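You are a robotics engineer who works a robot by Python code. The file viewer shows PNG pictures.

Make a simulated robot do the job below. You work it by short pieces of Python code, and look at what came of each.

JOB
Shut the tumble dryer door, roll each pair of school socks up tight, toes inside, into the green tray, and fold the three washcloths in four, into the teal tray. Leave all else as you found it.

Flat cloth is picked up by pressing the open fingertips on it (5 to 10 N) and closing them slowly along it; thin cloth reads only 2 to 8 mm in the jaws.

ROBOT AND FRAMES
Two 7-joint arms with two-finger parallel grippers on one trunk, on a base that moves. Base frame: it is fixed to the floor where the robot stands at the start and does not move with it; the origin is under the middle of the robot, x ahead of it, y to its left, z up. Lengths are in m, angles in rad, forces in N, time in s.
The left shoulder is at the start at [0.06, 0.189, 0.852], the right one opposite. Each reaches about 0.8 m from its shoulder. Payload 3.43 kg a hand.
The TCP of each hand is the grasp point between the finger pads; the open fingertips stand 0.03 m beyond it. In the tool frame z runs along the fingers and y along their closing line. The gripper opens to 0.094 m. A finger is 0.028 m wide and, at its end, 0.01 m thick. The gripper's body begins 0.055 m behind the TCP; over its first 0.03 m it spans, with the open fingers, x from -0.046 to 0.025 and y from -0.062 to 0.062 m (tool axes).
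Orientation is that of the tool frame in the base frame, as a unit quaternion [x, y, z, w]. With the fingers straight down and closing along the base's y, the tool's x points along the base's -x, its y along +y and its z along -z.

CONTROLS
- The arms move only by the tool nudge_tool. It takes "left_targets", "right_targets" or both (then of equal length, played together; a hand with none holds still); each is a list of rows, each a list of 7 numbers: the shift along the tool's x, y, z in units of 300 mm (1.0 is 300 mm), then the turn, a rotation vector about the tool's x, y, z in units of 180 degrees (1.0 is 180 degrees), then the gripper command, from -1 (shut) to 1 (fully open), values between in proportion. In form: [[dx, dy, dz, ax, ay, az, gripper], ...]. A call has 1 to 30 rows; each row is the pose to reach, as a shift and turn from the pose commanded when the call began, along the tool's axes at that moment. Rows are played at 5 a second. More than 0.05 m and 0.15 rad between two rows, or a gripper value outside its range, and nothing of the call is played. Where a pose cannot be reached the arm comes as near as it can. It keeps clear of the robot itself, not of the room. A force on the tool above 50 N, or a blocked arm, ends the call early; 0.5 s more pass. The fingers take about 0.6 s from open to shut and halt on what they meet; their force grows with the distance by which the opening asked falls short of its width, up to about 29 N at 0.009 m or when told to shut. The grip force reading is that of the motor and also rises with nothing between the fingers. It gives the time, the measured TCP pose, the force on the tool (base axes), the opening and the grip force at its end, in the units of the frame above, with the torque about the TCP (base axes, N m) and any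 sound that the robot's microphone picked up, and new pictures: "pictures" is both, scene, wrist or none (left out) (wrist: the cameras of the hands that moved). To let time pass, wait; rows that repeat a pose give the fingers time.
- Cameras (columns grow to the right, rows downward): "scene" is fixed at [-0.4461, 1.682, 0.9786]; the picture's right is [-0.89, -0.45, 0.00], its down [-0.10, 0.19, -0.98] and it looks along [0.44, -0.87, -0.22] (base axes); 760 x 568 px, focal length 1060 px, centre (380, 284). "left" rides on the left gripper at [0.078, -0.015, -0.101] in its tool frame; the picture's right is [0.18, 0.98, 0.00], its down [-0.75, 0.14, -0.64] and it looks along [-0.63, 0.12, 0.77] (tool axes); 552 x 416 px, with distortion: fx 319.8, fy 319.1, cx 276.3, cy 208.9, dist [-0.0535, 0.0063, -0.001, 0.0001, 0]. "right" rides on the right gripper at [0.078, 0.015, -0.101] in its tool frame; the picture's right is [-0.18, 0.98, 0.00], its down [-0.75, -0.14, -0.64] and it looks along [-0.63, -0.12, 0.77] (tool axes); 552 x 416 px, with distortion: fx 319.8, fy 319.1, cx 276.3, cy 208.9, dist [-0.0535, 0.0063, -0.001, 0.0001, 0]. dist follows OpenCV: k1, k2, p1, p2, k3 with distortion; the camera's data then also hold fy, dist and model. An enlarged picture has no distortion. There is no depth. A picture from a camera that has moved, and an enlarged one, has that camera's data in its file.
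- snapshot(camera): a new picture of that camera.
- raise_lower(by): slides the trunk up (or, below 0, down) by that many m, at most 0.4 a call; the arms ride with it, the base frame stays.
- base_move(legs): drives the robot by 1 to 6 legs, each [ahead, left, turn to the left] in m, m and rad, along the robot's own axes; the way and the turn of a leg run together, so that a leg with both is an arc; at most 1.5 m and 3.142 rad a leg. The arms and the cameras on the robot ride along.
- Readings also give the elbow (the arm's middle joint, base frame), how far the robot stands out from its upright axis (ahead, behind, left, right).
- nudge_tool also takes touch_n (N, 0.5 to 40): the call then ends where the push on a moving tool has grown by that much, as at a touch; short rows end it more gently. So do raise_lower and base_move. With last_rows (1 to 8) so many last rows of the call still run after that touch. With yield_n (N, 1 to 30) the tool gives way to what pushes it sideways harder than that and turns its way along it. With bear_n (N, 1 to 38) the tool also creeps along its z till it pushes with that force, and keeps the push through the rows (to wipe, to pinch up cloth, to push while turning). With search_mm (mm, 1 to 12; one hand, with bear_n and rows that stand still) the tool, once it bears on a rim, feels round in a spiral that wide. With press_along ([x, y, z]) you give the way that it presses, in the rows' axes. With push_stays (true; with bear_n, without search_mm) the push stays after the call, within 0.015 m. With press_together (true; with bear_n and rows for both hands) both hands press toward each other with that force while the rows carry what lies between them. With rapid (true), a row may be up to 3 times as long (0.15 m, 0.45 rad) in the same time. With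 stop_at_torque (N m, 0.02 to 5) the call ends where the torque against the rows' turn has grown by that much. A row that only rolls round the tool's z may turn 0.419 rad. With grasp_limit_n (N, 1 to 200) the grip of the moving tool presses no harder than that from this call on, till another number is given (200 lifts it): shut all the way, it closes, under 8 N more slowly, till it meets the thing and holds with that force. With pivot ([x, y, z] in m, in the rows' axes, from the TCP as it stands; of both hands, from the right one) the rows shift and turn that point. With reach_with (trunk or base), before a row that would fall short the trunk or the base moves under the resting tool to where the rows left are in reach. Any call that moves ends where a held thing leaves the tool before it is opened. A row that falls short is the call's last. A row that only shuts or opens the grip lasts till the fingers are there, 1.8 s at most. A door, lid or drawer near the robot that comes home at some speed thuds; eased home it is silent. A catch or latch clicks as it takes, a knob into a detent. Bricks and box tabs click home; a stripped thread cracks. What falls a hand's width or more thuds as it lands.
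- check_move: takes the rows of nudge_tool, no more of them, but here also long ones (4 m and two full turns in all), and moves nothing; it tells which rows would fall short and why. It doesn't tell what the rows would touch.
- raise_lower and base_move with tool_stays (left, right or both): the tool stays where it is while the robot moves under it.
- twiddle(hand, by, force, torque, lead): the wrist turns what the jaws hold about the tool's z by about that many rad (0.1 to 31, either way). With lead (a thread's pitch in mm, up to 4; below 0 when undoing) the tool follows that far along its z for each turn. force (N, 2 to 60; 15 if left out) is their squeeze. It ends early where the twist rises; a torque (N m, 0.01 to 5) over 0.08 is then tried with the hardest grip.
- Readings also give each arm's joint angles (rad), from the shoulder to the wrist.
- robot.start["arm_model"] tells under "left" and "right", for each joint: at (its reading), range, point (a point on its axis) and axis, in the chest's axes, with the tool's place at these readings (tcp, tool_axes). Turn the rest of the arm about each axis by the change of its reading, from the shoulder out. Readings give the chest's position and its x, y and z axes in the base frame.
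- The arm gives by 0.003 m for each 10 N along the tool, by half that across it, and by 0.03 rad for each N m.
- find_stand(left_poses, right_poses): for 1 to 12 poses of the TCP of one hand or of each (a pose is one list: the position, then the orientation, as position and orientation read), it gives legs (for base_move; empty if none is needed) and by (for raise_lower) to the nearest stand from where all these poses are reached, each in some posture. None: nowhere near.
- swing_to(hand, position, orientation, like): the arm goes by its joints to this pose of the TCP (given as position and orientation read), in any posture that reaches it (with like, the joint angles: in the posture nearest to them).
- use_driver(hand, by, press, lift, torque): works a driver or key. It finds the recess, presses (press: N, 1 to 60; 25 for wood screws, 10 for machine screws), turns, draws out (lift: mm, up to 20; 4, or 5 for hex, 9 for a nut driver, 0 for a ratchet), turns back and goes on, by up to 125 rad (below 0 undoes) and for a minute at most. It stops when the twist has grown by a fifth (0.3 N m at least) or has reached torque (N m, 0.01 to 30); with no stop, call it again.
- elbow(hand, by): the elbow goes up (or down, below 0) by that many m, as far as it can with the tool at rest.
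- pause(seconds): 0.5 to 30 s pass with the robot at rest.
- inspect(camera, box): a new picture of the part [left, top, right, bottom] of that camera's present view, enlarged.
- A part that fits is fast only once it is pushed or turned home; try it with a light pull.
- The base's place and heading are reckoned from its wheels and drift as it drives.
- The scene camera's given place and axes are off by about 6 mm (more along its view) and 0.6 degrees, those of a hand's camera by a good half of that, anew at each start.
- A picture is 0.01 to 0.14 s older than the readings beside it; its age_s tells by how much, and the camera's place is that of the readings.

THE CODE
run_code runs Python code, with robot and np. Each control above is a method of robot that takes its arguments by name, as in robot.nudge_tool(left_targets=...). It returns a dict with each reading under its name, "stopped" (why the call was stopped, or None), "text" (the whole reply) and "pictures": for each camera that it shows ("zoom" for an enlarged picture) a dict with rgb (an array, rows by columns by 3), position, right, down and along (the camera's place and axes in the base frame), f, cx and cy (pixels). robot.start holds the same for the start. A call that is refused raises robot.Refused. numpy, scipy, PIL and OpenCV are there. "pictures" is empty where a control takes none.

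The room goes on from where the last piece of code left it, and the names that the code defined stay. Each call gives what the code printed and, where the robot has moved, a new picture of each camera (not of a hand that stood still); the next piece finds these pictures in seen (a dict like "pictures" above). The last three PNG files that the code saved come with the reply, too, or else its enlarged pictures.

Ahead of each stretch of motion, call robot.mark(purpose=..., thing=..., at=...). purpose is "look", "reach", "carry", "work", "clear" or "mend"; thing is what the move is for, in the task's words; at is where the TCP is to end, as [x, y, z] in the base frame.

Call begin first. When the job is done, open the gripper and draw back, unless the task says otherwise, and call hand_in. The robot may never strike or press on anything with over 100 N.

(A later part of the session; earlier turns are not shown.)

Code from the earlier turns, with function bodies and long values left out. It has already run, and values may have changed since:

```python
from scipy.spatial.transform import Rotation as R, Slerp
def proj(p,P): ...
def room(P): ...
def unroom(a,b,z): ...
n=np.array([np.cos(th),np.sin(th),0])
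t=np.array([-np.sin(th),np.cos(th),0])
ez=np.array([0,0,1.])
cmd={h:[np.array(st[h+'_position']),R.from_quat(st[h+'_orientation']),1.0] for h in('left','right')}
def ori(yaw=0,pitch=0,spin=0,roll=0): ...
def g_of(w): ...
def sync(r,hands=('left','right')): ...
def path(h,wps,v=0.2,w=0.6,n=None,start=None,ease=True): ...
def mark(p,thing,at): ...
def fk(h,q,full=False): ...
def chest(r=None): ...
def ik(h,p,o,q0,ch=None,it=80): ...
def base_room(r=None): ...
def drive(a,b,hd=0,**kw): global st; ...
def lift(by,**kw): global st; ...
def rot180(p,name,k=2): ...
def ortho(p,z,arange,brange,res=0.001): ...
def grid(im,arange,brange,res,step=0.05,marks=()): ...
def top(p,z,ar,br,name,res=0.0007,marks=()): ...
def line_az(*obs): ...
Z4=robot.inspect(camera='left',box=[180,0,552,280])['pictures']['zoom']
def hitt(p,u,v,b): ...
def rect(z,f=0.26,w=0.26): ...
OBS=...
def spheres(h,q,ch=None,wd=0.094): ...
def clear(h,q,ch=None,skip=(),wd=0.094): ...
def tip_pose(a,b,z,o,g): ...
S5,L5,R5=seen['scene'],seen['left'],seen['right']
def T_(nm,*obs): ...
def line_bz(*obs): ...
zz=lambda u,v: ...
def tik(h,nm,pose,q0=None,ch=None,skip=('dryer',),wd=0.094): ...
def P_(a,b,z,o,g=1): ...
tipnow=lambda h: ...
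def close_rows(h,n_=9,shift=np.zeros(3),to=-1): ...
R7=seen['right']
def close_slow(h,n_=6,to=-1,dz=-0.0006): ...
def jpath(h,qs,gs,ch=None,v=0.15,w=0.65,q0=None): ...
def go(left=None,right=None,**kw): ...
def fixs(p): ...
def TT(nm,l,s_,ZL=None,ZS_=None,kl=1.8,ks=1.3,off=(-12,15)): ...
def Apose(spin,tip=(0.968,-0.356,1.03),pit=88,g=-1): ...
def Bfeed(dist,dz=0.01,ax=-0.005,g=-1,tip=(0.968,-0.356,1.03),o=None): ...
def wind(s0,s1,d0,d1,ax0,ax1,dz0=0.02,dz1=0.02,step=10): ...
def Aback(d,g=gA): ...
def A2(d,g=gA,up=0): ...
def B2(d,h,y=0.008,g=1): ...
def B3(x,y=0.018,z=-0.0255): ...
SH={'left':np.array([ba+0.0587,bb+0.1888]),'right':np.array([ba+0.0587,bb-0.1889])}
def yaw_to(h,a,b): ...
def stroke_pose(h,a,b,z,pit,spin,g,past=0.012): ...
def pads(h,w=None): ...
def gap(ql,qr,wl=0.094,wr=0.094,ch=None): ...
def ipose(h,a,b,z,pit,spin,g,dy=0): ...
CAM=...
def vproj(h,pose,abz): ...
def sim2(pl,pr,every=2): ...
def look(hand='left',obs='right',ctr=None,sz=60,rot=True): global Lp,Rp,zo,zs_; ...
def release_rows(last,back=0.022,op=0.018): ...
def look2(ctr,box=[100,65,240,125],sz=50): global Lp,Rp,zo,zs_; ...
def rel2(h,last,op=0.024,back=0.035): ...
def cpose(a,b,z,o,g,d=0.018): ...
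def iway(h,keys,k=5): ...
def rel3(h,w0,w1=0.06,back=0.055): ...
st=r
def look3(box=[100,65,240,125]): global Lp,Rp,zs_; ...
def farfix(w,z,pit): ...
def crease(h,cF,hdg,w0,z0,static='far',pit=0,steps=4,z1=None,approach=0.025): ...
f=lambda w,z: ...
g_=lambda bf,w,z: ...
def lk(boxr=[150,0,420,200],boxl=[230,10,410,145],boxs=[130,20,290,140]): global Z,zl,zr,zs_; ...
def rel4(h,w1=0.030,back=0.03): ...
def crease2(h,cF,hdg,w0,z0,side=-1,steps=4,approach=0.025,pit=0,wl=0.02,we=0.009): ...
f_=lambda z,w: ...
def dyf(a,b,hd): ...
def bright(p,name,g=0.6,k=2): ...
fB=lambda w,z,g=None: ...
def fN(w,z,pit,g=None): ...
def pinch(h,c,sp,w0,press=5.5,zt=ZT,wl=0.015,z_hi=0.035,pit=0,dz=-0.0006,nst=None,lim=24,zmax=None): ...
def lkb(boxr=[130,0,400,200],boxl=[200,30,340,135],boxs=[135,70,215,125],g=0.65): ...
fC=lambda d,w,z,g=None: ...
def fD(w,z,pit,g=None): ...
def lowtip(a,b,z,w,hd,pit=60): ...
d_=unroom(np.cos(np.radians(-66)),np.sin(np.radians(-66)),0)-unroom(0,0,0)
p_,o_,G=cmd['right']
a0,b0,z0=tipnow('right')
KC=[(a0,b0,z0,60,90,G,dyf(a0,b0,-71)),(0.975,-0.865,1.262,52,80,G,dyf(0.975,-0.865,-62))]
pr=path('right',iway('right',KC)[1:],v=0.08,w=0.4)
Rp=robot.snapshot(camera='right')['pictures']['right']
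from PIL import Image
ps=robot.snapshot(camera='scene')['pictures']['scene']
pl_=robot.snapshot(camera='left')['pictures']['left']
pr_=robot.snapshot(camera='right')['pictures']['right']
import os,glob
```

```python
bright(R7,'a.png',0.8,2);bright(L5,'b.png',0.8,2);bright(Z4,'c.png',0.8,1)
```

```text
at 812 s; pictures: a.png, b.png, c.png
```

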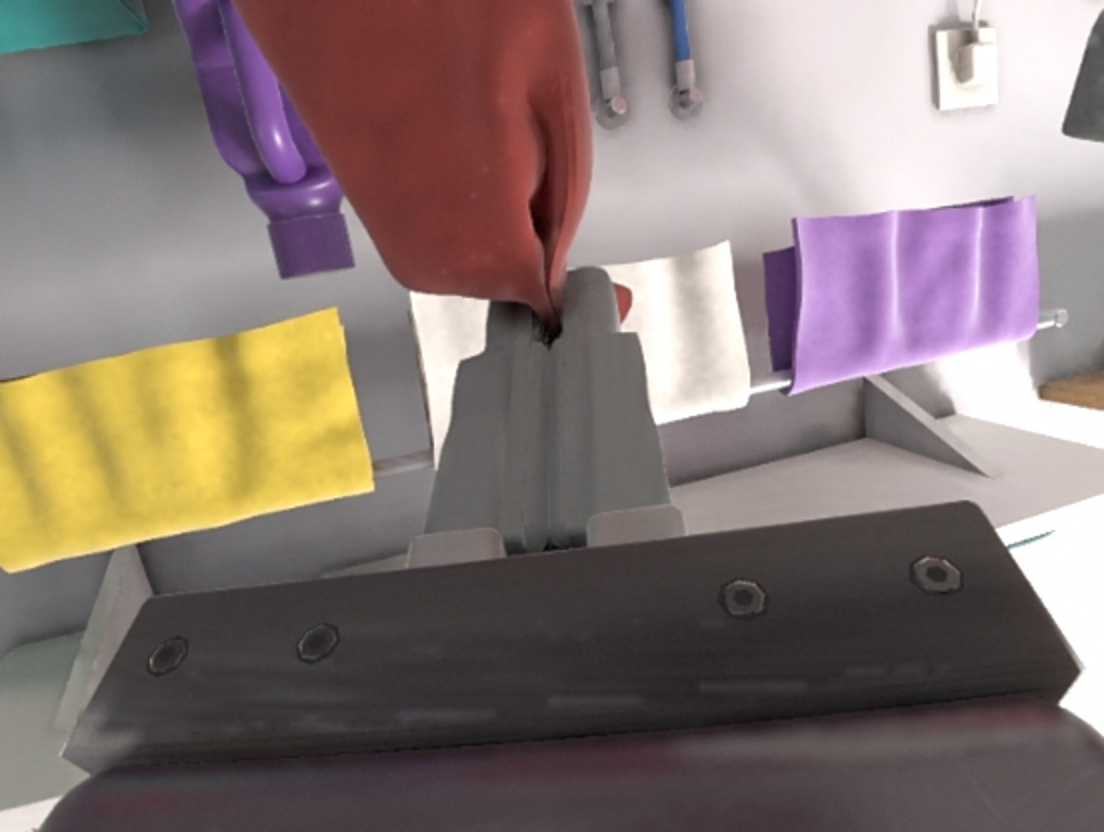

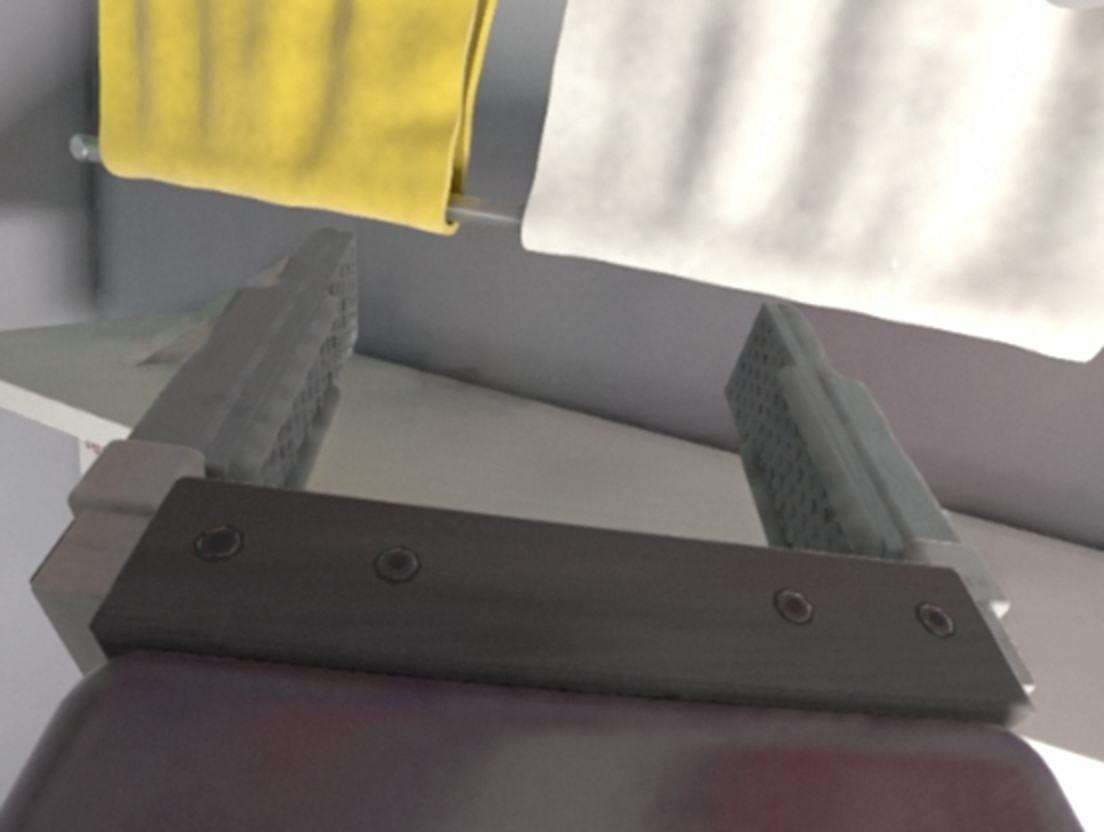

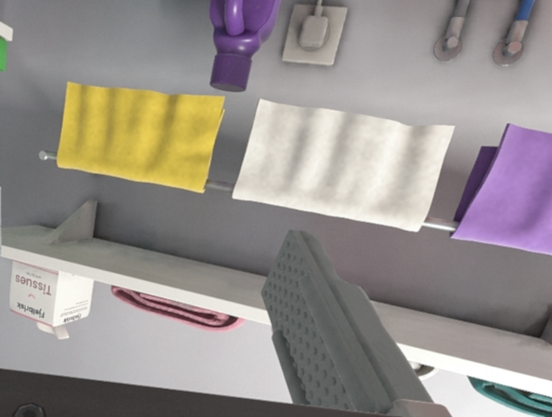

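```python
c0,A0=chest()
P,O,pts,axs=fk('right',st['right_joint angles'],True)
for i,p in enumerate(pts): print(i+1,np.round(room(c0+A0@p),3))
print('tcp',room(c0+A0@P),'L',np.linalg.norm(P-pts[5]))
def trial(h,a,b,z,pit,spin,hdg,da=0.0,db=0.0,dz=0.0,q0=None,wd=0.04,skip=('dryer','washer')):
    ch=(c0+n*da+t*db+ez*dz,A0)
    o=ori(hdg,pit,spin);ps=tip_pose(a,b,z,o,0)
    q0=[0,0.6,0,1.0,0,0.3,-np.radians(spin)] if q0 is None else q0
    q,e=ik(h,ps[0],ps[1],q0,ch,it=300)
    return np.round(q,2),round(e,4),clear(h,q,ch,skip,wd)
for dz in(0.1,0,-0.1,-0.15):
    print('--- dz',dz)
    for pit in(25,35,45,55):
        print('rail',pit,*trial('right',1.163,-0.63,1.275,pit,90,0,0.02,0,dz))
    for a,z,pit in((1.30,0.98,60),(1.28,0.98,50),(1.20,0.905,35),(1.20,0.905,45)):
        print('tray',a,pit,*trial('right',a,-0.63,z,pit,90,-3,0.02,0,dz))
    for a,z,pit in((0.95,0.865,50),(1.01,0.857,0)):
        print('top',a,pit,*trial('right',a,-0.6,z,pit,90 if pit else 0,0,0.02,0,dz))
```

```text
1 [ 0.509 -0.583  1.195]
2 [ 0.509 -0.583  1.295]
3 [ 0.562 -0.6    1.444]
4 [ 0.67  -0.634  1.559]
5 [ 0.754 -0.661  1.528]
6 [ 0.885 -0.703  1.406]
7 [ 0.911 -0.751  1.363]
tcp [ 0.9618 -0.8452  1.2802] L 0.2050055184955204
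--- dz 0.1
rail 25 [ 0.09  0.89  0.07  1.    0.05  0.75 -1.69] 0.0001 {'rail': (-0.014, 'fing'), 'upshelf': (0.037, 'body')}
rail 35 [ 0.1   0.74  0.18  1.21  0.14  0.41 -1.77] 0.0001 {'rail': (-0.014, 'fing')}
rail 45 [ 0.1   0.55  0.49  1.2   0.53  0.14 -2.16] 0.0002 {'rail': (-0.014, 'fing')}
rail 55 [ 0.11  0.55  0.46  1.39 -0.38 -0.23 -1.26] 0.0001 {'rail': (-0.014, 'fing')}
tray 1.3 60 [ 0.08  1.89  0.02  0.3  -0.26 -0.12 -1.33] 0.0487 {'shelf': (0.038, 'cam'), 'rail': (0.013, 'wrist')}
tray 1.28 50 [ 0.08  2.17 -0.4   0.28  0.2   0.2  -1.79] 0.0395 {'shelf': (0.029, 'cam'), 'rail': (-0.001, 'wrist')}
tray 1.2 35 [ 0.08  1.96 -0.15  0.5   0.04  0.22 -1.62] 0.0226 {'rail': (0.045, 'wrist'), 'teal': (-0.014, 'fing')}
tray 1.2 45 [ 0.08  2.14 -0.21  0.34  0.18  0.09 -1.77] 0.0072 {'teal': (-0.014, 'fing')}
top 0.95 50 [ 0.07  1.46  0.77  1.12 -0.06 -1.08 -1.59] 0.0001 {}
top 1.01 0 [ 0.04  1.71  0.14  0.7  -0.    0.6  -0.03] 0.0 {}
--- dz 0
rail 25 [ 0.09  0.92 -0.21  1.02  0.04  0.96 -1.67] 0.0091 {'rail': (-0.013, 'fing'), 'upshelf': (0.045, 'body')}
rail 35 [ 0.1   0.68  0.07  1.12  0.09  0.67 -1.71] 0.0 {'rail': (-0.014, 'fing')}
rail 45 [ 0.1   0.54  0.18  1.31  0.21  0.34 -1.84] 0.0 {'rail': (-0.014, 'fing')}
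rail 55 [ 0.11  0.25  0.72  1.1   0.65  0.14 -2.28] 0.0001 {'rail': (-0.014, 'fing')}
tray 1.3 60 [ 0.07  1.91 -0.21  0.34  0.16  0.06 -1.74] 0.0084 {'rail': (0.015, 'wrist'), 'teal': (0.033, 'fing')}
tray 1.28 50 [ 0.07  1.85 -0.21  0.34  0.03  0.29 -1.61] 0.0016 {'shelf': (0.041, 'cam'), 'rail': (-0.014, 'wrist'), 'teal': (0.037, 'fing')}
tray 1.2 35 [ 0.08  1.54  0.1   0.66  0.06  0.22 -1.64] 0.0001 {'rail': (0.033, 'wrist'), 'teal': (-0.014, 'fing')}
tray 1.2 45 [ 0.08  1.46  0.21  0.8  -0.13 -0.12 -1.46] 0.0001 {'teal': (-0.014, 'fing')}
top 0.95 50 [ 0.07  1.05  0.88  1.47 -0.06 -1.12 -1.59] 0.0 {}
top 1.01 0 [ 0.04  1.29  0.27  1.03 -0.    0.55 -0.03] 0.0 {}
--- dz -0.1
rail 25 [ 0.09  0.81 -0.33  1.15  0.04  0.96 -1.67] 0.0519 {'rail': (-0.014, 'fing')}
rail 35 [ 0.09  0.78 -0.21  0.99  0.06  0.96 -1.68] 0.007 {'rail': (-0.013, 'fing')}
rail 45 [ 0.1   0.55  0.03  1.14  0.12  0.65 -1.73] 0.0001 {'rail': (-0.014, 'fing')}
rail 55 [ 0.11  0.41  0.14  1.33  0.28  0.32 -1.89] 0.0001 {'rail': (-0.014, 'fing')}
tray 1.3 60 [ 0.06  1.49 -0.14  0.78 -0.29 -0.03 -1.29] 0.0002 {'rail': (0.012, 'wrist'), 'teal': (0.03, 'fing')}
tray 1.28 50 [ 0.07  1.34  0.05  0.66  0.05  0.22 -1.62] 0.0 {'shelf': (0.041, 'cam'), 'rail': (-0.015, 'wrist'), 'teal': (0.036, 'fing')}
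tray 1.2 35 [ 0.08  1.21  0.16  0.92  0.05  0.24 -1.64] 0.0002 {'rail': (0.033, 'wrist'), 'teal': (-0.014, 'fing')}
tray 1.2 45 [ 0.08  1.14  0.26  1.05 -0.17 -0.09 -1.41] 0.0001 {'teal': (-0.014, 'fing')}
top 0.95 50 [ 0.07  0.67  0.88  1.78 -0.06 -1.06 -1.59] 0.0001 {}
top 1.01 0 [ 0.04  1.    0.29  1.23 -0.    0.62 -0.03] 0.0 {}
--- dz -0.15
rail 25 [ 0.09  0.6  -0.05  1.02  0.04  0.96 -1.66] 0.075 {'rail': (-0.014, 'fing')}
rail 35 [ 0.09  0.63 -0.05  0.93  0.06  0.96 -1.68] 0.0309 {'rail': (-0.013, 'fing')}
rail 45 [ 0.1   0.6  -0.06  0.98  0.09  0.84 -1.7 ] 0.0 {'rail': (-0.014, 'fing')}
rail 55 [ 0.11  0.43  0.05  1.23  0.19  0.48 -1.8 ] 0.0001 {'rail': (-0.014, 'fing')}
tray 1.3 60 [ 0.06  1.24  0.14  0.66  0.17  0.05 -1.75] 0.0002 {'rail': (0.012, 'wrist'), 'teal': (0.03, 'fing')}
tray 1.28 50 [ 0.07  1.23  0.04  0.72  0.04  0.28 -1.61] 0.0001 {'shelf': (0.041, 'cam'), 'rail': (-0.015, 'wrist'), 'teal': (0.036, 'fing')}
tray 1.2 35 [ 0.08  1.09  0.16  0.97  0.04  0.31 -1.63] 0.0 {'rail': (0.033, 'wrist'), 'teal': (-0.014, 'fing')}
tray 1.2 45 [ 0.08  1.07  0.12  1.22 -0.3  -0.05 -1.29] 0.0002 {'teal': (-0.014, 'fing')}
top 0.95 50 [ 0.07  0.49  0.84  1.92 -0.06 -0.98 -1.58] 0.0 {}
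top 1.01 0 [ 0.04  0.88  0.28  1.29 -0.    0.69 -0.03] 0.0002 {}
at 812 s; pictures: none, as the robot has not moved
```

```python
zz=robot.inspect(camera='scene',box=[150,330,510,568])['pictures']['zoom'];Zf=fixs(zz)
from PIL import ImageDraw
im=Image.fromarray((255*(zz['rgb']/255.)**0.7).astype(np.uint8)).resize((zz['rgb'].shape[1]*2,zz['rgb'].shape[0]*2),Image.BICUBIC);d=ImageDraw.Draw(im)
def line(P0,P1,col):
    uv=proj(Zf,[unroom(*P0),unroom(*P1)])*2;d.line([tuple(uv[0]),tuple(uv[1])],fill=col,width=1)
for a,col in((0.70,'yellow'),(0.74,'red'),(0.78,'cyan')):
    line((a,-0.7,0),(a,0.3,0),col);line((a,-0.65,0.15),(a,-0.14,0.15),col)
line((0.2,-0.145,0),(0.8,-0.145,0),'lime')
im.save('a.png');print(im.size)
```

```text
(1520, 1136)
at 812 s; pictures: a.png
```

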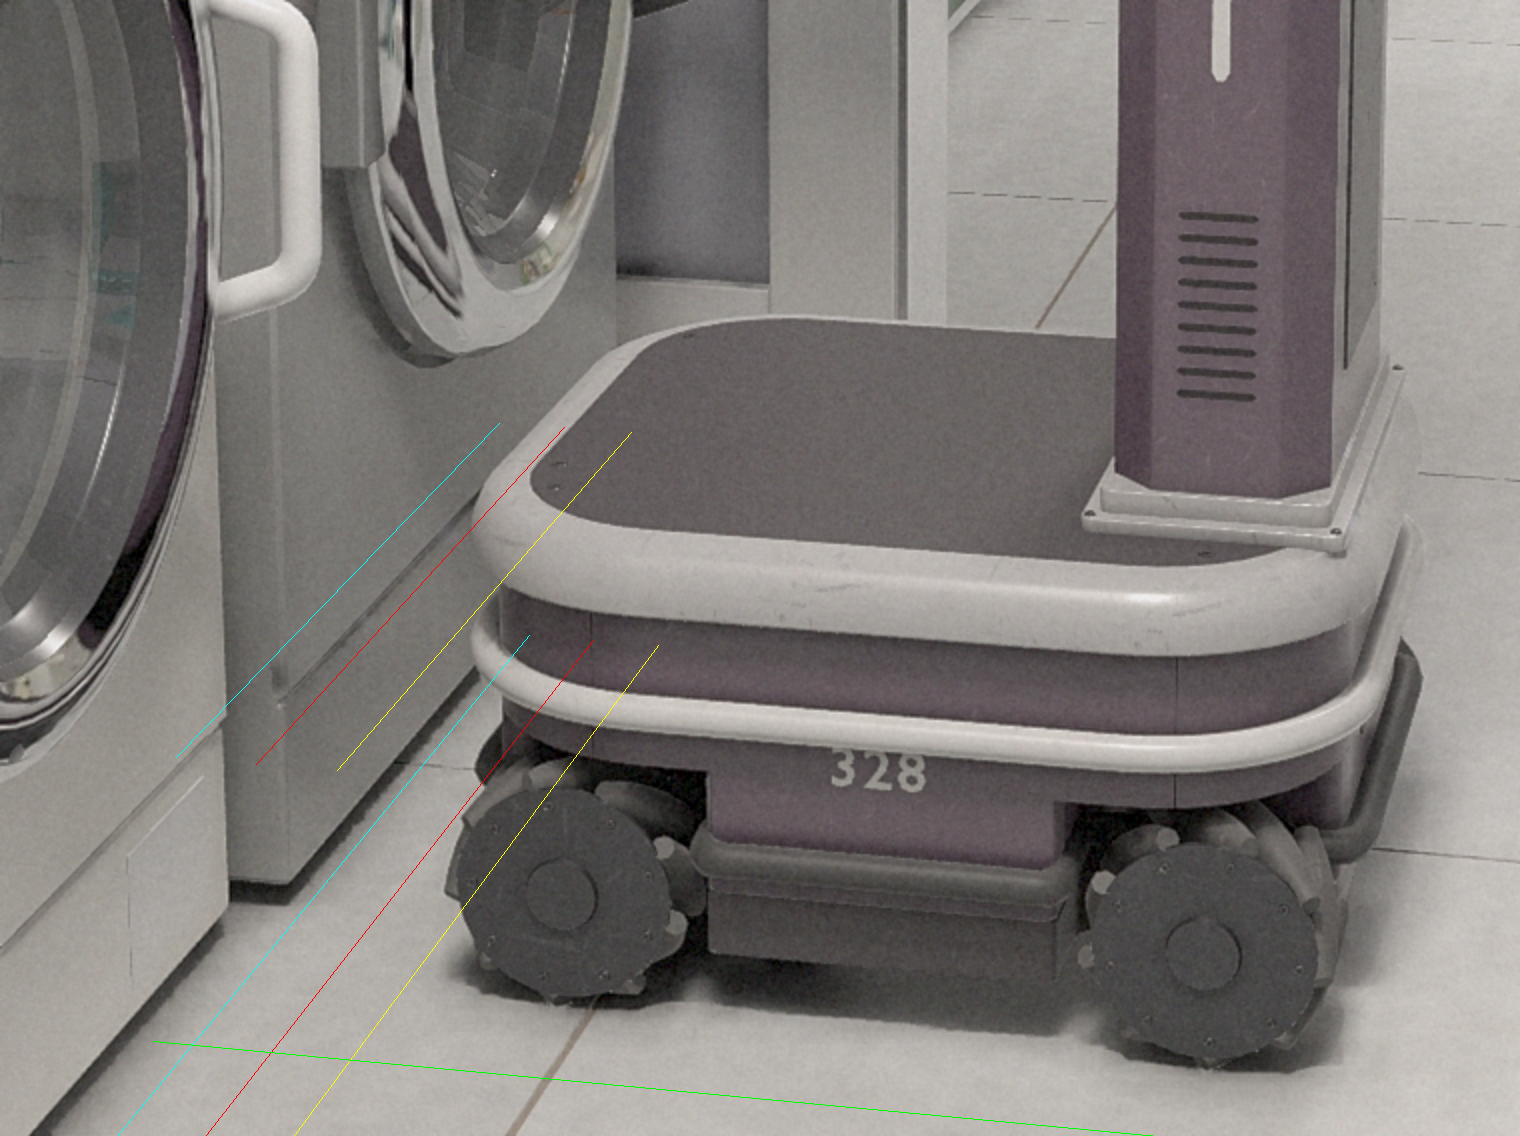

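```python
def orr(h,pit,rho=0):
    """closing line in the a-z plane, camera outward, fingers tilted inward by rho"""
    o=ori(0,pit,90 if h=='right' else -90)
    return o*R.from_euler('y',-np.radians(rho))
for h in('left','right'):
    o=orr(h,45,15);print(h,[np.round([v@n,v@t,v[2]],2) for v in o.as_matrix().T])
def trial2(h,a,b,z,pit,rho,da=0.0,db=0.0,dz=0.0,q0=None,wd=0.04,skip=('dryer','washer','rail')):
    ch=(c0+n*da+t*db+ez*dz,A0)
    ps=tip_pose(a,b,z,orr(h,pit,rho),0)
    q0=[0,0.6,0,1.0,0,0.5,1.57 if h=='left' else -1.57] if q0 is None else q0
    q,e=ik(h,ps[0],ps[1],q0,ch,it=300)
    return q,round(e,4),clear(h,q,ch,skip,wd),ch
for db in(0,-0.05):
  for dz in(0,-0.05):
    for pit in(35,40,45):
        for nm,bc,rl,rr in(('yel',-0.5525,20,0),('whi',-0.261,0,20)):
            ql,el,cl,ch=trial2('left',1.163,bc+0.085,1.275,pit,rl,0.02,db,dz);qr,er,cr,ch=trial2('right',1.163,bc-0.085,1.275,pit,rr,0.02,db,dz)
            print(db,dz,pit,nm,np.round(ql,2),el,np.round(qr,2),er,cl,cr,gap(ql,qr,0.04,0.04,ch)[0])
```

```text
left [array([ 0.18,  0.97, -0.18]), array([0.71, 0.  , 0.71]), array([ 0.68, -0.26, -0.68])]
right [array([ 0.18, -0.97, -0.18]), array([-0.71,  0.  , -0.71]), array([ 0.68,  0.26, -0.68])]
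0 0 35 yel [-0.34  0.76  0.35  0.56  0.2   0.8  -1.43] 0.0 [ 0.11  0.67  0.08  1.1   0.1   0.68 -1.74] 0.0001 {} {} 0.11
0 0 35 whi [ 0.05  0.77 -0.4   1.91  1.68  0.01  3.  ] 0.0919 [-0.3   0.83  0.03  0.93  0.26  0.7  -1.53] 0.0001 {} {} 0.105
0 0 40 yel [-0.35  0.63  0.52  0.59  0.19  0.65 -1.45] 0.0001 [ 0.11  0.6   0.13  1.21  0.15  0.51 -1.79] 0.0001 {} {} 0.11
0 0 40 whi [ 0.05  0.63 -0.1   1.74  1.67  0.02  3.  ] 0.0687 [-0.31  0.74  0.09  1.04  0.29  0.53 -1.58] 0.0 {} {} 0.106
0 0 45 yel [-0.36  0.54  0.63  0.64  0.18  0.5  -1.47] 0.0 [ 0.12  0.54  0.19  1.29  0.24  0.35 -1.88] 0.0001 {} {} 0.11
0 0 45 whi [ 0.06  0.75 -0.35  1.84  1.67  0.03  3.  ] 0.0452 [-0.32  0.68  0.15  1.13  0.33  0.37 -1.66] 0.0 {} {} 0.107
0 -0.05 35 yel [-0.34  0.85  0.13  0.53  0.17  0.95 -1.39] 0.0001 [ 0.11  0.69  0.01  1.    0.08  0.84 -1.71] 0.0001 {} {} 0.11
0 -0.05 35 whi [-0.03  0.73 -0.21  1.31  2.86 -0.68  1.81] 0.0522 [-0.3   0.86 -0.05  0.8   0.22  0.87 -1.47] 0.0001 {} {} 0.084
0 -0.05 40 yel [-0.35  0.7   0.28  0.65  0.16  0.76 -1.42] 0.0001 [ 0.11  0.6   0.06  1.13  0.12  0.66 -1.75] 0.0001 {} {} 0.11
0 -0.05 40 whi [ 0.05  0.51 -0.02  1.72  1.68  0.01  3.  ] 0.0897 [-0.31  0.75  0.02  0.95  0.23  0.68 -1.51] 0.0 {} {} 0.105
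0 -0.05 45 yel [-0.36  0.59  0.4   0.73  0.15  0.59 -1.44] 0.0001 [ 0.12  0.53  0.12  1.23  0.17  0.49 -1.8 ] 0.0 {} {} 0.11
0 -0.05 45 whi [ 0.05  0.51 -0.02  1.69  1.68  0.02  3.  ] 0.0662 [-0.32  0.67  0.08  1.06  0.25  0.51 -1.56] 0.0 {} {} 0.106
-0.05 0 35 yel [-0.25  0.64  0.47  0.61  0.28  0.77 -1.57] 0.0002 [ 0.01  0.66  0.09  1.12  0.01  0.66 -1.58] 0.0001 {} {} 0.11
-0.05 0 35 whi [ 0.15  0.75 -0.32  1.86  1.59  0.09  3.  ] 0.0948 [-0.39  0.94 -0.02  0.78  0.16  0.76 -1.37] 0.0 {} {} 0.101
-0.05 0 40 yel [-0.26  0.52  0.66  0.59  0.3   0.65 -1.61] 0.0002 [ 0.01  0.59  0.14  1.22  0.01  0.49 -1.59] 0.0001 {} {} 0.11
-0.05 0 40 whi [ 0.16  0.79 -0.39  1.87  1.59  0.1   3.  ] 0.071 [-0.4   0.84  0.04  0.93  0.15  0.57 -1.39] 0.0001 {} {} 0.103
-0.05 0 45 yel [-0.27  0.41  0.87  0.5   0.3   0.55 -1.64] 0.0002 [ 0.01  0.53  0.19  1.31  0.02  0.33 -1.6 ] 0.0001 {} {} 0.11
-0.05 0 45 whi [ 0.16  0.6  -0.03  1.66  1.6   0.12  3.  ] 0.0476 [-0.41  0.77  0.1   1.03  0.13  0.4  -1.4 ] 0.0001 {} {} 0.105
-0.05 -0.05 35 yel [-0.25  0.71  0.26  0.62  0.25  0.9  -1.52] 0.0 [ 0.01  0.67  0.01  1.02  0.01  0.83 -1.58] 0.0001 {} {} 0.11
-0.05 -0.05 35 whi [ 0.15  0.68 -0.33  1.89  1.59  0.09  3.  ] 0.1159 [-0.39  1.06 -0.21  0.66  0.14  0.96 -1.33] 0.0006 {} {} 0.099
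-0.05 -0.05 40 yel [-0.26  0.57  0.42  0.68  0.26  0.74 -1.57] 0.0001 [ 0.01  0.58  0.07  1.14  0.01  0.65 -1.58] 0.0 {} {} 0.11
-0.05 -0.05 40 whi [ 0.16  0.66 -0.31  1.85  1.6   0.1   3.  ] 0.0927 [-0.4   0.86 -0.03  0.81  0.12  0.74 -1.36] 0.0002 {} {} 0.102
-0.05 -0.05 45 yel [-0.27  0.45  0.58  0.69  0.28  0.6  -1.61] 0.0001 [ 0.01  0.51  0.12  1.25  0.01  0.48 -1.59] 0.0 {} {} 0.11
-0.05 -0.05 45 whi [ 0.16  0.56 -0.09  1.72  1.6   0.11  3.  ] 0.0692 [-0.41  0.77  0.03  0.95  0.09  0.55 -1.37] 0.0001 {} {} 0.104
at 812 s; pictures: none, as the robot has not moved
```

```python
Q0=[0,0.6,0.1,1.0,0,0.5,-1.57]
for db in(0,):
  for dz in(0,-0.05):
    for pit in(35,40):
        for nm,bc,rl,rr in(('yel',-0.5525,12,0),('whi',-0.261,0,12),('pur+.25',0.025,0,12)):
            d_=db+(0.27 if nm[0]=='p' else 0)
            ql,el,cl,ch=trial2('left',1.163,bc+0.085,1.275,pit,rl,0.02,d_,dz,Q0);qr,er,cr,ch=trial2('right',1.163,bc-0.085,1.275,pit,rr,0.02,d_,dz,Q0)
            print(d_,dz,pit,nm,np.round(ql,2),el,np.round(qr,2),er,cl,cr,gap(ql,qr,0.04,0.04,ch)[0])
    for a,z,pit in((1.10,1.40,40),(1.05,1.40,45),(1.04,1.2,40),(1.09,0.98,40),(0.94,0.865,40),(0.94,0.865,50),(0.91,0.865,50)):
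        ql,el,cl,ch=trial2('left',a,-0.40,z,pit,12,0.02,db,dz,Q0);qr,er,cr,ch=trial2('right',a,-0.57,z,pit,0,0.02,db,dz,Q0)
        print(db,dz,a,z,pit,np.round(ql,2),el,np.round(qr,2),er,cl,cr,gap(ql,qr,0.04,0.04,ch)[0])
```

```text
0 0 35 yel [-0.4   0.91  0.02  0.75 -0.04  0.82 -1.22] 0.0 [ 0.11  0.65  0.14  1.06  0.1   0.69 -1.74] 0.0001 {} {} 0.096
0 0 35 whi [ 0.06  0.64  0.14  1.07  0.05  0.68 -1.66] 0.0 [-0.36  0.84  0.05  0.84 -0.    0.77 -1.28] 0.0001 {} {} 0.096
0.27 0 35 pur+.25 [ 0.09  0.65  0.14  1.06  0.08  0.68 -1.71] 0.0 [-0.38  0.88  0.03  0.79 -0.03  0.8  -1.24] 0.0002 {} {} 0.096
0 0 40 yel [-0.41  0.8   0.1   0.89 -0.1   0.63 -1.17] 0.0001 [ 0.11  0.57  0.2   1.16  0.14  0.52 -1.78] 0.0 {} {} 0.096
0 0 40 whi [ 0.06  0.56  0.2   1.17  0.08  0.51 -1.69] 0.0 [-0.37  0.75  0.12  0.96 -0.06  0.59 -1.24] 0.0 {} {} 0.096
0.27 0 40 pur+.25 [ 0.09  0.57  0.2   1.16  0.12  0.52 -1.75] 0.0 [-0.4   0.78  0.11  0.92 -0.09  0.61 -1.19] 0.0001 {} {} 0.096
0 0 1.1 1.4 40 [-0.33  0.44  0.09  1.12 -0.01  0.78 -1.31] 0.0002 [-0.03  0.32  0.12  1.25 -0.03  0.76 -1.53] 0.0 {} {} 0.096
0 0 1.05 1.4 45 [-0.39  0.17  0.2   1.42 -0.13  0.55 -1.19] 0.0 [-0.04  0.05  0.22  1.54 -0.05  0.55 -1.5 ] 0.0 {} {} 0.096
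0 0 1.04 1.2 40 [-0.38  0.2   0.61  1.51 -0.38  0.11 -0.91] 0.0001 [-0.03  0.1   0.62  1.65 -0.29  0.08 -1.25] 0.0002 {} {} 0.096
0 0 1.09 0.98 40 [-0.34  0.89  0.56  1.23  0.05 -0.25 -1.36] 0.0001 [-0.03  0.8   0.6   1.35  0.07 -0.31 -1.61] 0.0 {'bottle': (0.046, 'fing')} {} 0.096
0 0 0.94 0.865 40 [-0.5   0.96  0.86  1.35  0.18 -0.76 -1.32] 0.0001 [-0.05  0.9   0.93  1.46  0.04 -0.86 -1.56] 0.0001 {} {} 0.096
0 0 0.94 0.865 50 [-0.55  1.03  0.92  1.3   0.26 -0.99 -1.36] 0.0 [-0.06  0.98  1.01  1.39  0.05 -1.11 -1.56] 0.0 {} {} 0.096
0 0 0.91 0.865 50 [-0.62  1.    0.99  1.33  0.31 -1.06 -1.33] 0.0001 [-0.06  0.95  1.09  1.42  0.05 -1.2  -1.55] 0.0001 {} {} 0.096
0 -0.05 35 yel [-0.4   1.01 -0.21  0.73 -0.03  0.96 -1.23] 0.0048 [ 0.11  0.67  0.06  0.96  0.08  0.85 -1.71] 0.0001 {} {} 0.097
0 -0.05 35 whi [ 0.06  0.66  0.06  0.97  0.05  0.84 -1.65] 0.0 [-0.36  0.9  -0.05  0.69 -0.    0.96 -1.28] 0.0 {} {} 0.096
0.27 -0.05 35 pur+.25 [ 0.09  0.67  0.06  0.96  0.07  0.84 -1.69] 0.0001 [-0.38  1.   -0.21  0.75 -0.02  0.96 -1.24] 0.0025 {} {} 0.096
0 -0.05 40 yel [-0.41  0.84  0.01  0.78 -0.09  0.8  -1.2 ] 0.0002 [ 0.11  0.57  0.12  1.08  0.12  0.67 -1.75] 0.0 {} {} 0.096
0 -0.05 40 whi [ 0.06  0.56  0.13  1.09  0.06  0.66 -1.67] 0.0 [-0.37  0.77  0.04  0.86 -0.05  0.75 -1.25] 0.0001 {} {} 0.096
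0.27 -0.05 40 pur+.25 [ 0.09  0.57  0.12  1.09  0.1   0.67 -1.72] 0.0 [-0.4   0.81  0.02  0.81 -0.07  0.78 -1.22] 0.0001 {} {} 0.096
0 -0.05 1.1 1.4 40 [-0.33  0.6  -0.21  1.06 -0.01  0.96 -1.31] 0.0015 [-0.03  0.38  0.02  1.09 -0.03  0.95 -1.53] 0.0001 {} {} 0.096
0 -0.05 1.05 1.4 45 [-0.39  0.21  0.11  1.29 -0.1   0.72 -1.23] 0.0 [-0.04  0.09  0.13  1.42 -0.04  0.72 -1.51] 0.0 {} {} 0.096
0 -0.05 1.04 1.2 40 [-0.38  0.22  0.4   1.59 -0.19  0.21 -1.1 ] 0.0002 [-0.03  0.11  0.42  1.72 -0.12  0.2  -1.43] 0.0002 {} {} 0.096
0 -0.05 1.09 0.98 40 [-0.34  0.75  0.54  1.31  0.07 -0.19 -1.38] 0.0001 [-0.03  0.66  0.59  1.43  0.09 -0.24 -1.63] 0.0001 {'bottle': (0.046, 'fing')} {} 0.096
0 -0.05 0.94 0.865 40 [-0.5   0.78  0.87  1.5   0.18 -0.72 -1.33] 0.0 [-0.05  0.71  0.94  1.62  0.04 -0.82 -1.56] 0.0 {} {} 0.096
0 -0.05 0.94 0.865 50 [-0.55  0.83  0.94  1.45  0.26 -0.97 -1.37] 0.0 [-0.06  0.78  1.03  1.56  0.05 -1.1  -1.56] 0.0 {} {} 0.096
0 -0.05 0.91 0.865 50 [-0.62  0.8   1.01  1.49  0.31 -1.04 -1.34] 0.0 [-0.06  0.74  1.11  1.6   0.05 -1.18 -1.55] 0.0 {} {} 0.096
at 812 s; pictures: none, as the robot has not moved
```

```python
def rho_in(h,a,b,pit):
    y=np.radians(yaw_to(h,a,b));r_=np.degrees(np.arctan(np.tan(y)*np.sin(np.radians(pit))));return -r_ if h=='left' else r_
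def rp(h,a,b,z,pit,rho,g): return tip_pose(a,b,z,orr(h,pit,rho),g)
def as_key(h,pose):
    o=pose[1];tp=room(pose[0]+o.apply([0,0,0.03]));zv=o.apply([0,0,1]);hdg=np.degrees(np.arctan2(zv@t,zv@n));pit=np.degrees(np.arccos(-zv[2]))
    sp=-np.degrees((ori(hdg,pit,0).inv()*o).as_rotvec()[2])
    return [*tp,pit,sp,pose[2],hdg-yaw_to(h,*tp[:2])]
sync(st)
kl=as_key('left',cmd['left']);kr=as_key('right',cmd['right']);print(np.round(kl,3),np.round(kr,3))
Gw=g_of(0.05)
aP,zP=1.163-0.08*np.sin(np.radians(40))-0.02,1.278+0.08*np.cos(np.radians(40))+0.04
el=as_key('left',rp('left',aP,-0.4675+0.02,zP,40,rho_in('left',aP,-0.4475,40),Gw));er=as_key('right',rp('right',aP,-0.6375,zP,40,rho_in('right',aP,-0.6375,40),Gw))
el[4]%=360;kl[4]%=360
print(np.round(el,3),np.round(er,3))
KL=[kl,[0.97,-0.30,1.10,72,205,-0.6,-36],[1.02,-0.37,1.21,64,240,-0.2,0],[1.05,-0.42,1.31,52,268,Gw,0],el]
KR=[kr,[1.00,-0.80,1.28,58,84,0.2,-12],[1.02,-0.73,1.30,58,88,0.1,0],[1.05,-0.67,1.345,49,91,Gw,0],er]
wl_=iway('left',KL)[1:];wr_=iway('right',KR)[1:]
pl=path('left',wl_,v=0.2,w=0.65);pr=path('right',wr_,n=len(pl));print(len(pl),len(pr))
sim2(pl,pr,2)
```

```text
[   0.895   -0.253    1.022   75.887 -179.625   -1.     -70.662] [  0.975  -0.866   1.261  52.053  80.14    0.277 -30.699]
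[  1.092  -0.448   1.379  42.227 286.977   0.064   0.   ] [ 1.092 -0.638  1.379 40.118 94.016  0.064  0.   ]
24 24
0 [ 0.46  0.68  1.37  0.64 -1.85 -1.43 -2.65] 0.0 [ 0.31  0.34  0.22  1.74  1.68 -0.57 -2.59] 0.0 (0.258, 'up1', 'up1') {} {'shelf': (0.046, 'fing'), 'wall': (0.049, 'fing')}
2 [ 0.43  0.55  1.43  0.73 -1.72 -1.35 -2.57] 0.0 [ 0.3   0.3   0.25  1.77  1.56 -0.53 -2.54] 0.0 (0.258, 'up1', 'up1') {} {'shelf': (0.048, 'fing')}
4 [ 0.37  0.4   1.48  0.84 -1.55 -1.26 -2.47] 0.0 [ 0.3   0.25  0.3   1.79  1.42 -0.48 -2.46] 0.0 (0.258, 'up1', 'up1') {} {}
6 [ 0.28  0.22  1.52  0.97 -1.35 -1.15 -2.35] 0.0 [ 0.3   0.19  0.36  1.81  1.24 -0.43 -2.37] 0.0 (0.258, 'up1', 'up1') {} {}
8 [ 0.16  0.04  1.55  1.12 -1.1  -1.01 -2.23] 0.0 [ 0.3   0.12  0.43  1.8   1.05 -0.36 -2.27] 0.0 (0.258, 'up1', 'up1') {} {}
10 [ 0.   -0.14  1.55  1.24 -0.78 -0.83 -2.12] 0.0 [ 0.3   0.04  0.51  1.78  0.83 -0.28 -2.16] 0.0 (0.258, 'up1', 'up1') {} {}
12 [-0.18 -0.26  1.52  1.28 -0.39 -0.61 -2.08] 0.0 [ 0.31 -0.07  0.68  1.68  0.54 -0.18 -1.98] 0.0 (0.255, 'up2', 'up1') {} {}
14 [-0.31 -0.29  1.43  1.24 -0.02 -0.36 -2.1 ] 0.0 [ 0.29 -0.29  1.03  1.41  0.15 -0.02 -1.68] 0.0 (0.245, 'body', 'body') {} {}
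16 [-0.35 -0.24  1.26  1.16  0.05 -0.07 -1.92] 0.0 [ 0.22 -0.22  0.89  1.4   0.02  0.12 -1.59] 0.0 (0.198, 'body', 'body') {} {}
18 [-0.37 -0.12  1.04  1.08 -0.01  0.2  -1.65] 0.0 [ 0.17 -0.14  0.78  1.3   0.    0.33 -1.59] 0.0 (0.169, 'body', 'body') {} {}
20 [-0.39  0.03  0.87  0.93 -0.01  0.46 -1.48] 0.0 [ 0.13 -0.02  0.68  1.17  0.    0.52 -1.61] 0.0 (0.143, 'body', 'body') {} {}
22 [-0.4   0.23  0.67  0.74 -0.    0.72 -1.34] 0.0 [ 0.1   0.12  0.57  1.03  0.    0.69 -1.63] 0.0 (0.123, 'body', 'body') {} {}
23 [-0.4   0.37  0.55  0.63 -0.    0.86 -1.27] 0.0 [ 0.09  0.2   0.51  0.95  0.    0.78 -1.64] 0.0 (0.115, 'body', 'body') {} {}
at 812 s; pictures: none, as the robot has not moved
```

```python
mark('reach','yellow washcloth',unroom(1.092,-0.6375,1.36))
r=go(left=pl,right=pr)
if r is not None and not r['stopped']:
    print(tipnow('left'),tipnow('right'))
```

```text
t=817.9 stopped=None
 left: room[ 1.0724 -0.4411  1.4012] F[-2.4 -0.7  0. ] w=0.0507 gf=0.1 q[-0.4   0.43  0.31  0.89 -0.    0.77 -1.27]
 right: room[ 1.0733 -0.636   1.4032] F[-1.4  0.2 -0.4] w=0.0507 gf=0.1 q[ 0.09  0.24  0.4   1.04  0.    0.76 -1.64]
 | left joints allow a turn about the tool's z of: [1.745, -4.189] | right joints allow a turn about the tool's z of: [4.538, -1.396]
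[ 1.0911 -0.4488  1.379 ] [ 1.0926 -0.6377  1.3802]
at 818 s; pictures: scene, right, left
```

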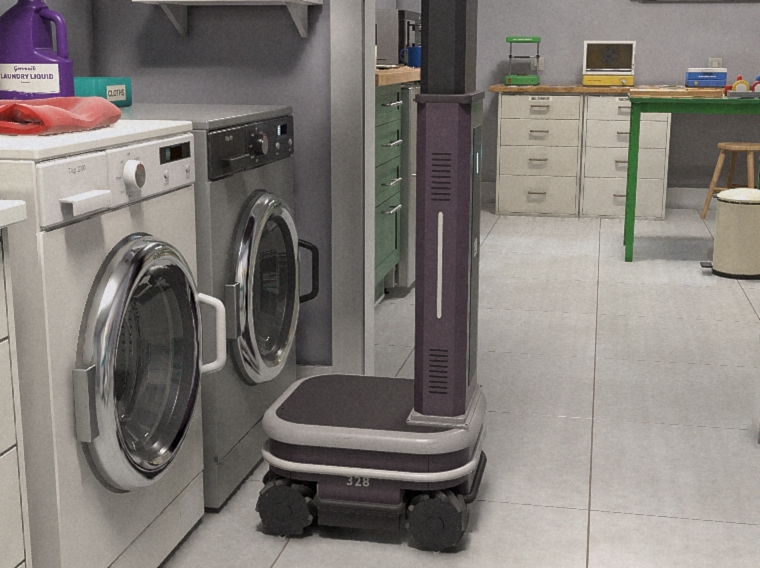

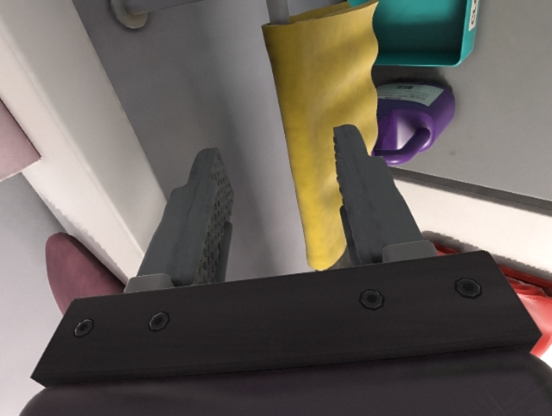

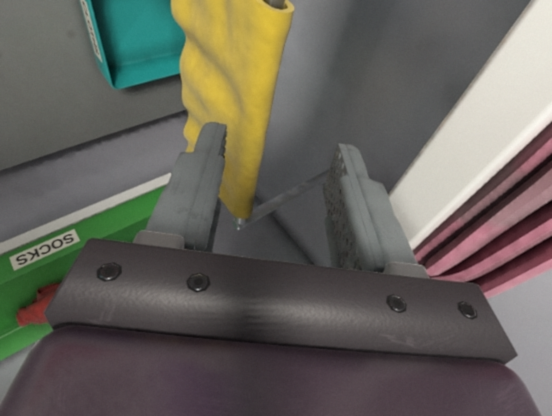

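```python
YL0=seen['left'];YR0=seen['right']
mark('reach','yellow washcloth',unroom(1.112,-0.6375,1.32))
b0=base_room();print(b0)
r=drive(0.467,b0[1],0)
r=lift(-0.04)
def upd_SH():
    global SH
    c,A=chest()
    for h in('left','right'):
        P,O,pts,axs=fk(h,st[h+'_joint angles'],True);SH[h]=room(c+A@pts[0])[:2]
    print(SH)
upd_SH();print(tipnow('left'),tipnow('right'))
```

```text
[ 0.4472 -0.3948 -0.0093]
t=819.9 stopped=stopped in leg 1: the robot was blocked (the scanner: something stands in an arm's way); the commanded pose is now the measured one
 left: room[ 1.0728 -0.4412  1.4011] F[-4.1 -1.  -0.8] w=0.0504 gf=0.1 q[-0.4   0.42  0.32  0.9  -0.01  0.76 -1.26]
 right: room[ 1.0746 -0.6361  1.4036] F[-4.9 -1.4 -1. ] w=0.0501 gf=0.0 q[ 0.09  0.23  0.4   1.05  0.    0.75 -1.65]
 | stops so far: 1 | stopped in leg 1: the robot was blocked (the scanner: something stands in an arm's way); the commanded pose is now the measured one
base [ 0.4521 -0.3962 -0.0666] [0.5403, -0.2626, 1.2964]
t=821.1 stopped=None
 left: room[ 1.0735 -0.4405  1.3616] F[-0.6  0.3  1.6] w=0.051 gf=0.0 q[-0.4   0.41  0.33  0.9  -0.01  0.76 -1.26]
 right: room[ 1.0752 -0.6363  1.364 ] F[-1.5  0.1 -0.2] w=0.0507 gf=0.1 q[ 0.1   0.23  0.4   1.06  0.    0.75 -1.65]
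 | stops so far: 1
[0.5418, -0.2621, 1.2566] [-0.829, 0.161]
{'left': array([ 0.512 , -0.2064]), 'right': array([ 0.5126, -0.5841])}
[ 1.0923 -0.4482  1.3395] [ 1.0945 -0.638   1.3411]
at 821 s; pictures: scene, right, left
```

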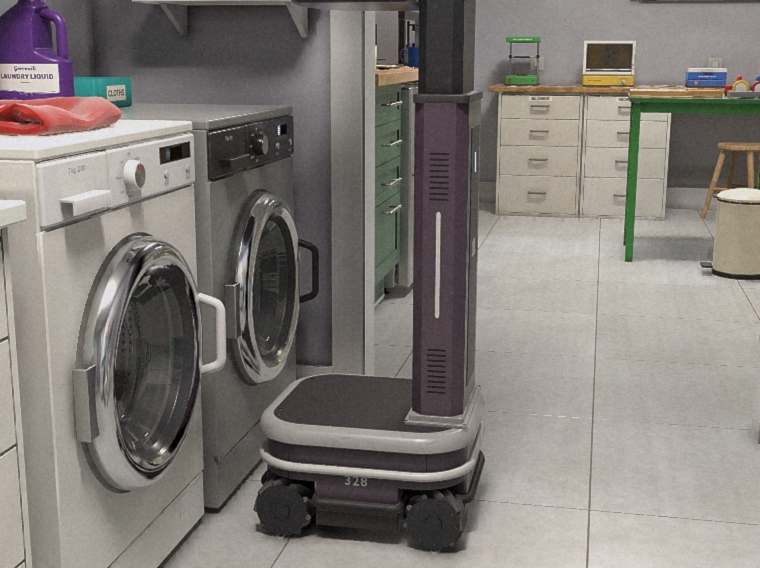

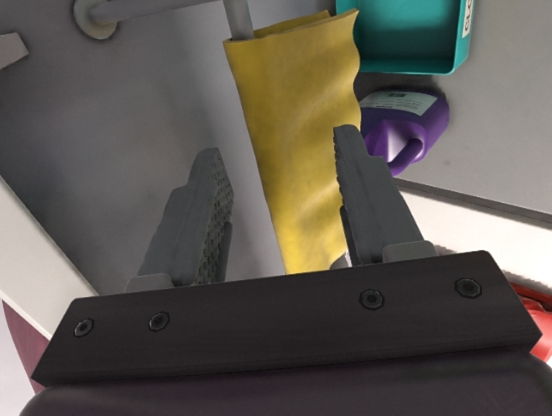

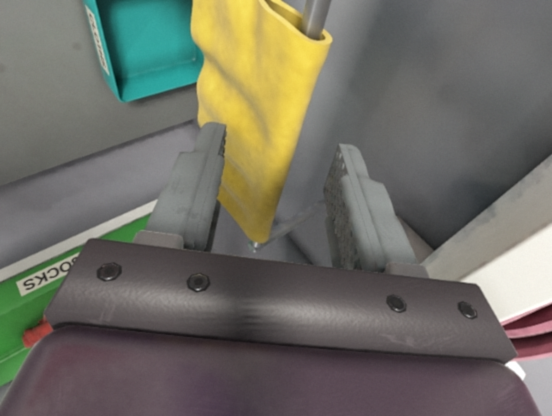

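```python
YL1=seen['left'];YR1=seen['right']
zr=robot.inspect(camera='right',box=[180,0,400,166])['pictures']['zoom'];zl=robot.inspect(camera='left',box=[170,0,390,166])['pictures']['zoom']
bright(zr,'zr.png',0.7,2);bright(zl,'zl.png',0.7,2)
def crop(p,box,k=4,g=0.7):
    im=Image.fromarray((255*(p['rgb']/255.)**g).astype(np.uint8)).crop(box);return im.resize((im.size[0]*k,im.size[1]*k),Image.BICUBIC)
A_=crop(YR0,[200,0,400,100]);B_=crop(YL0,[150,0,350,100]);im=Image.new('RGB',(800,810));im.paste(A_,(0,0));im.paste(B_,(0,410));im.save('a.png')
```

```text
at 821 s; pictures: zr.png, zl.png, a.png
```

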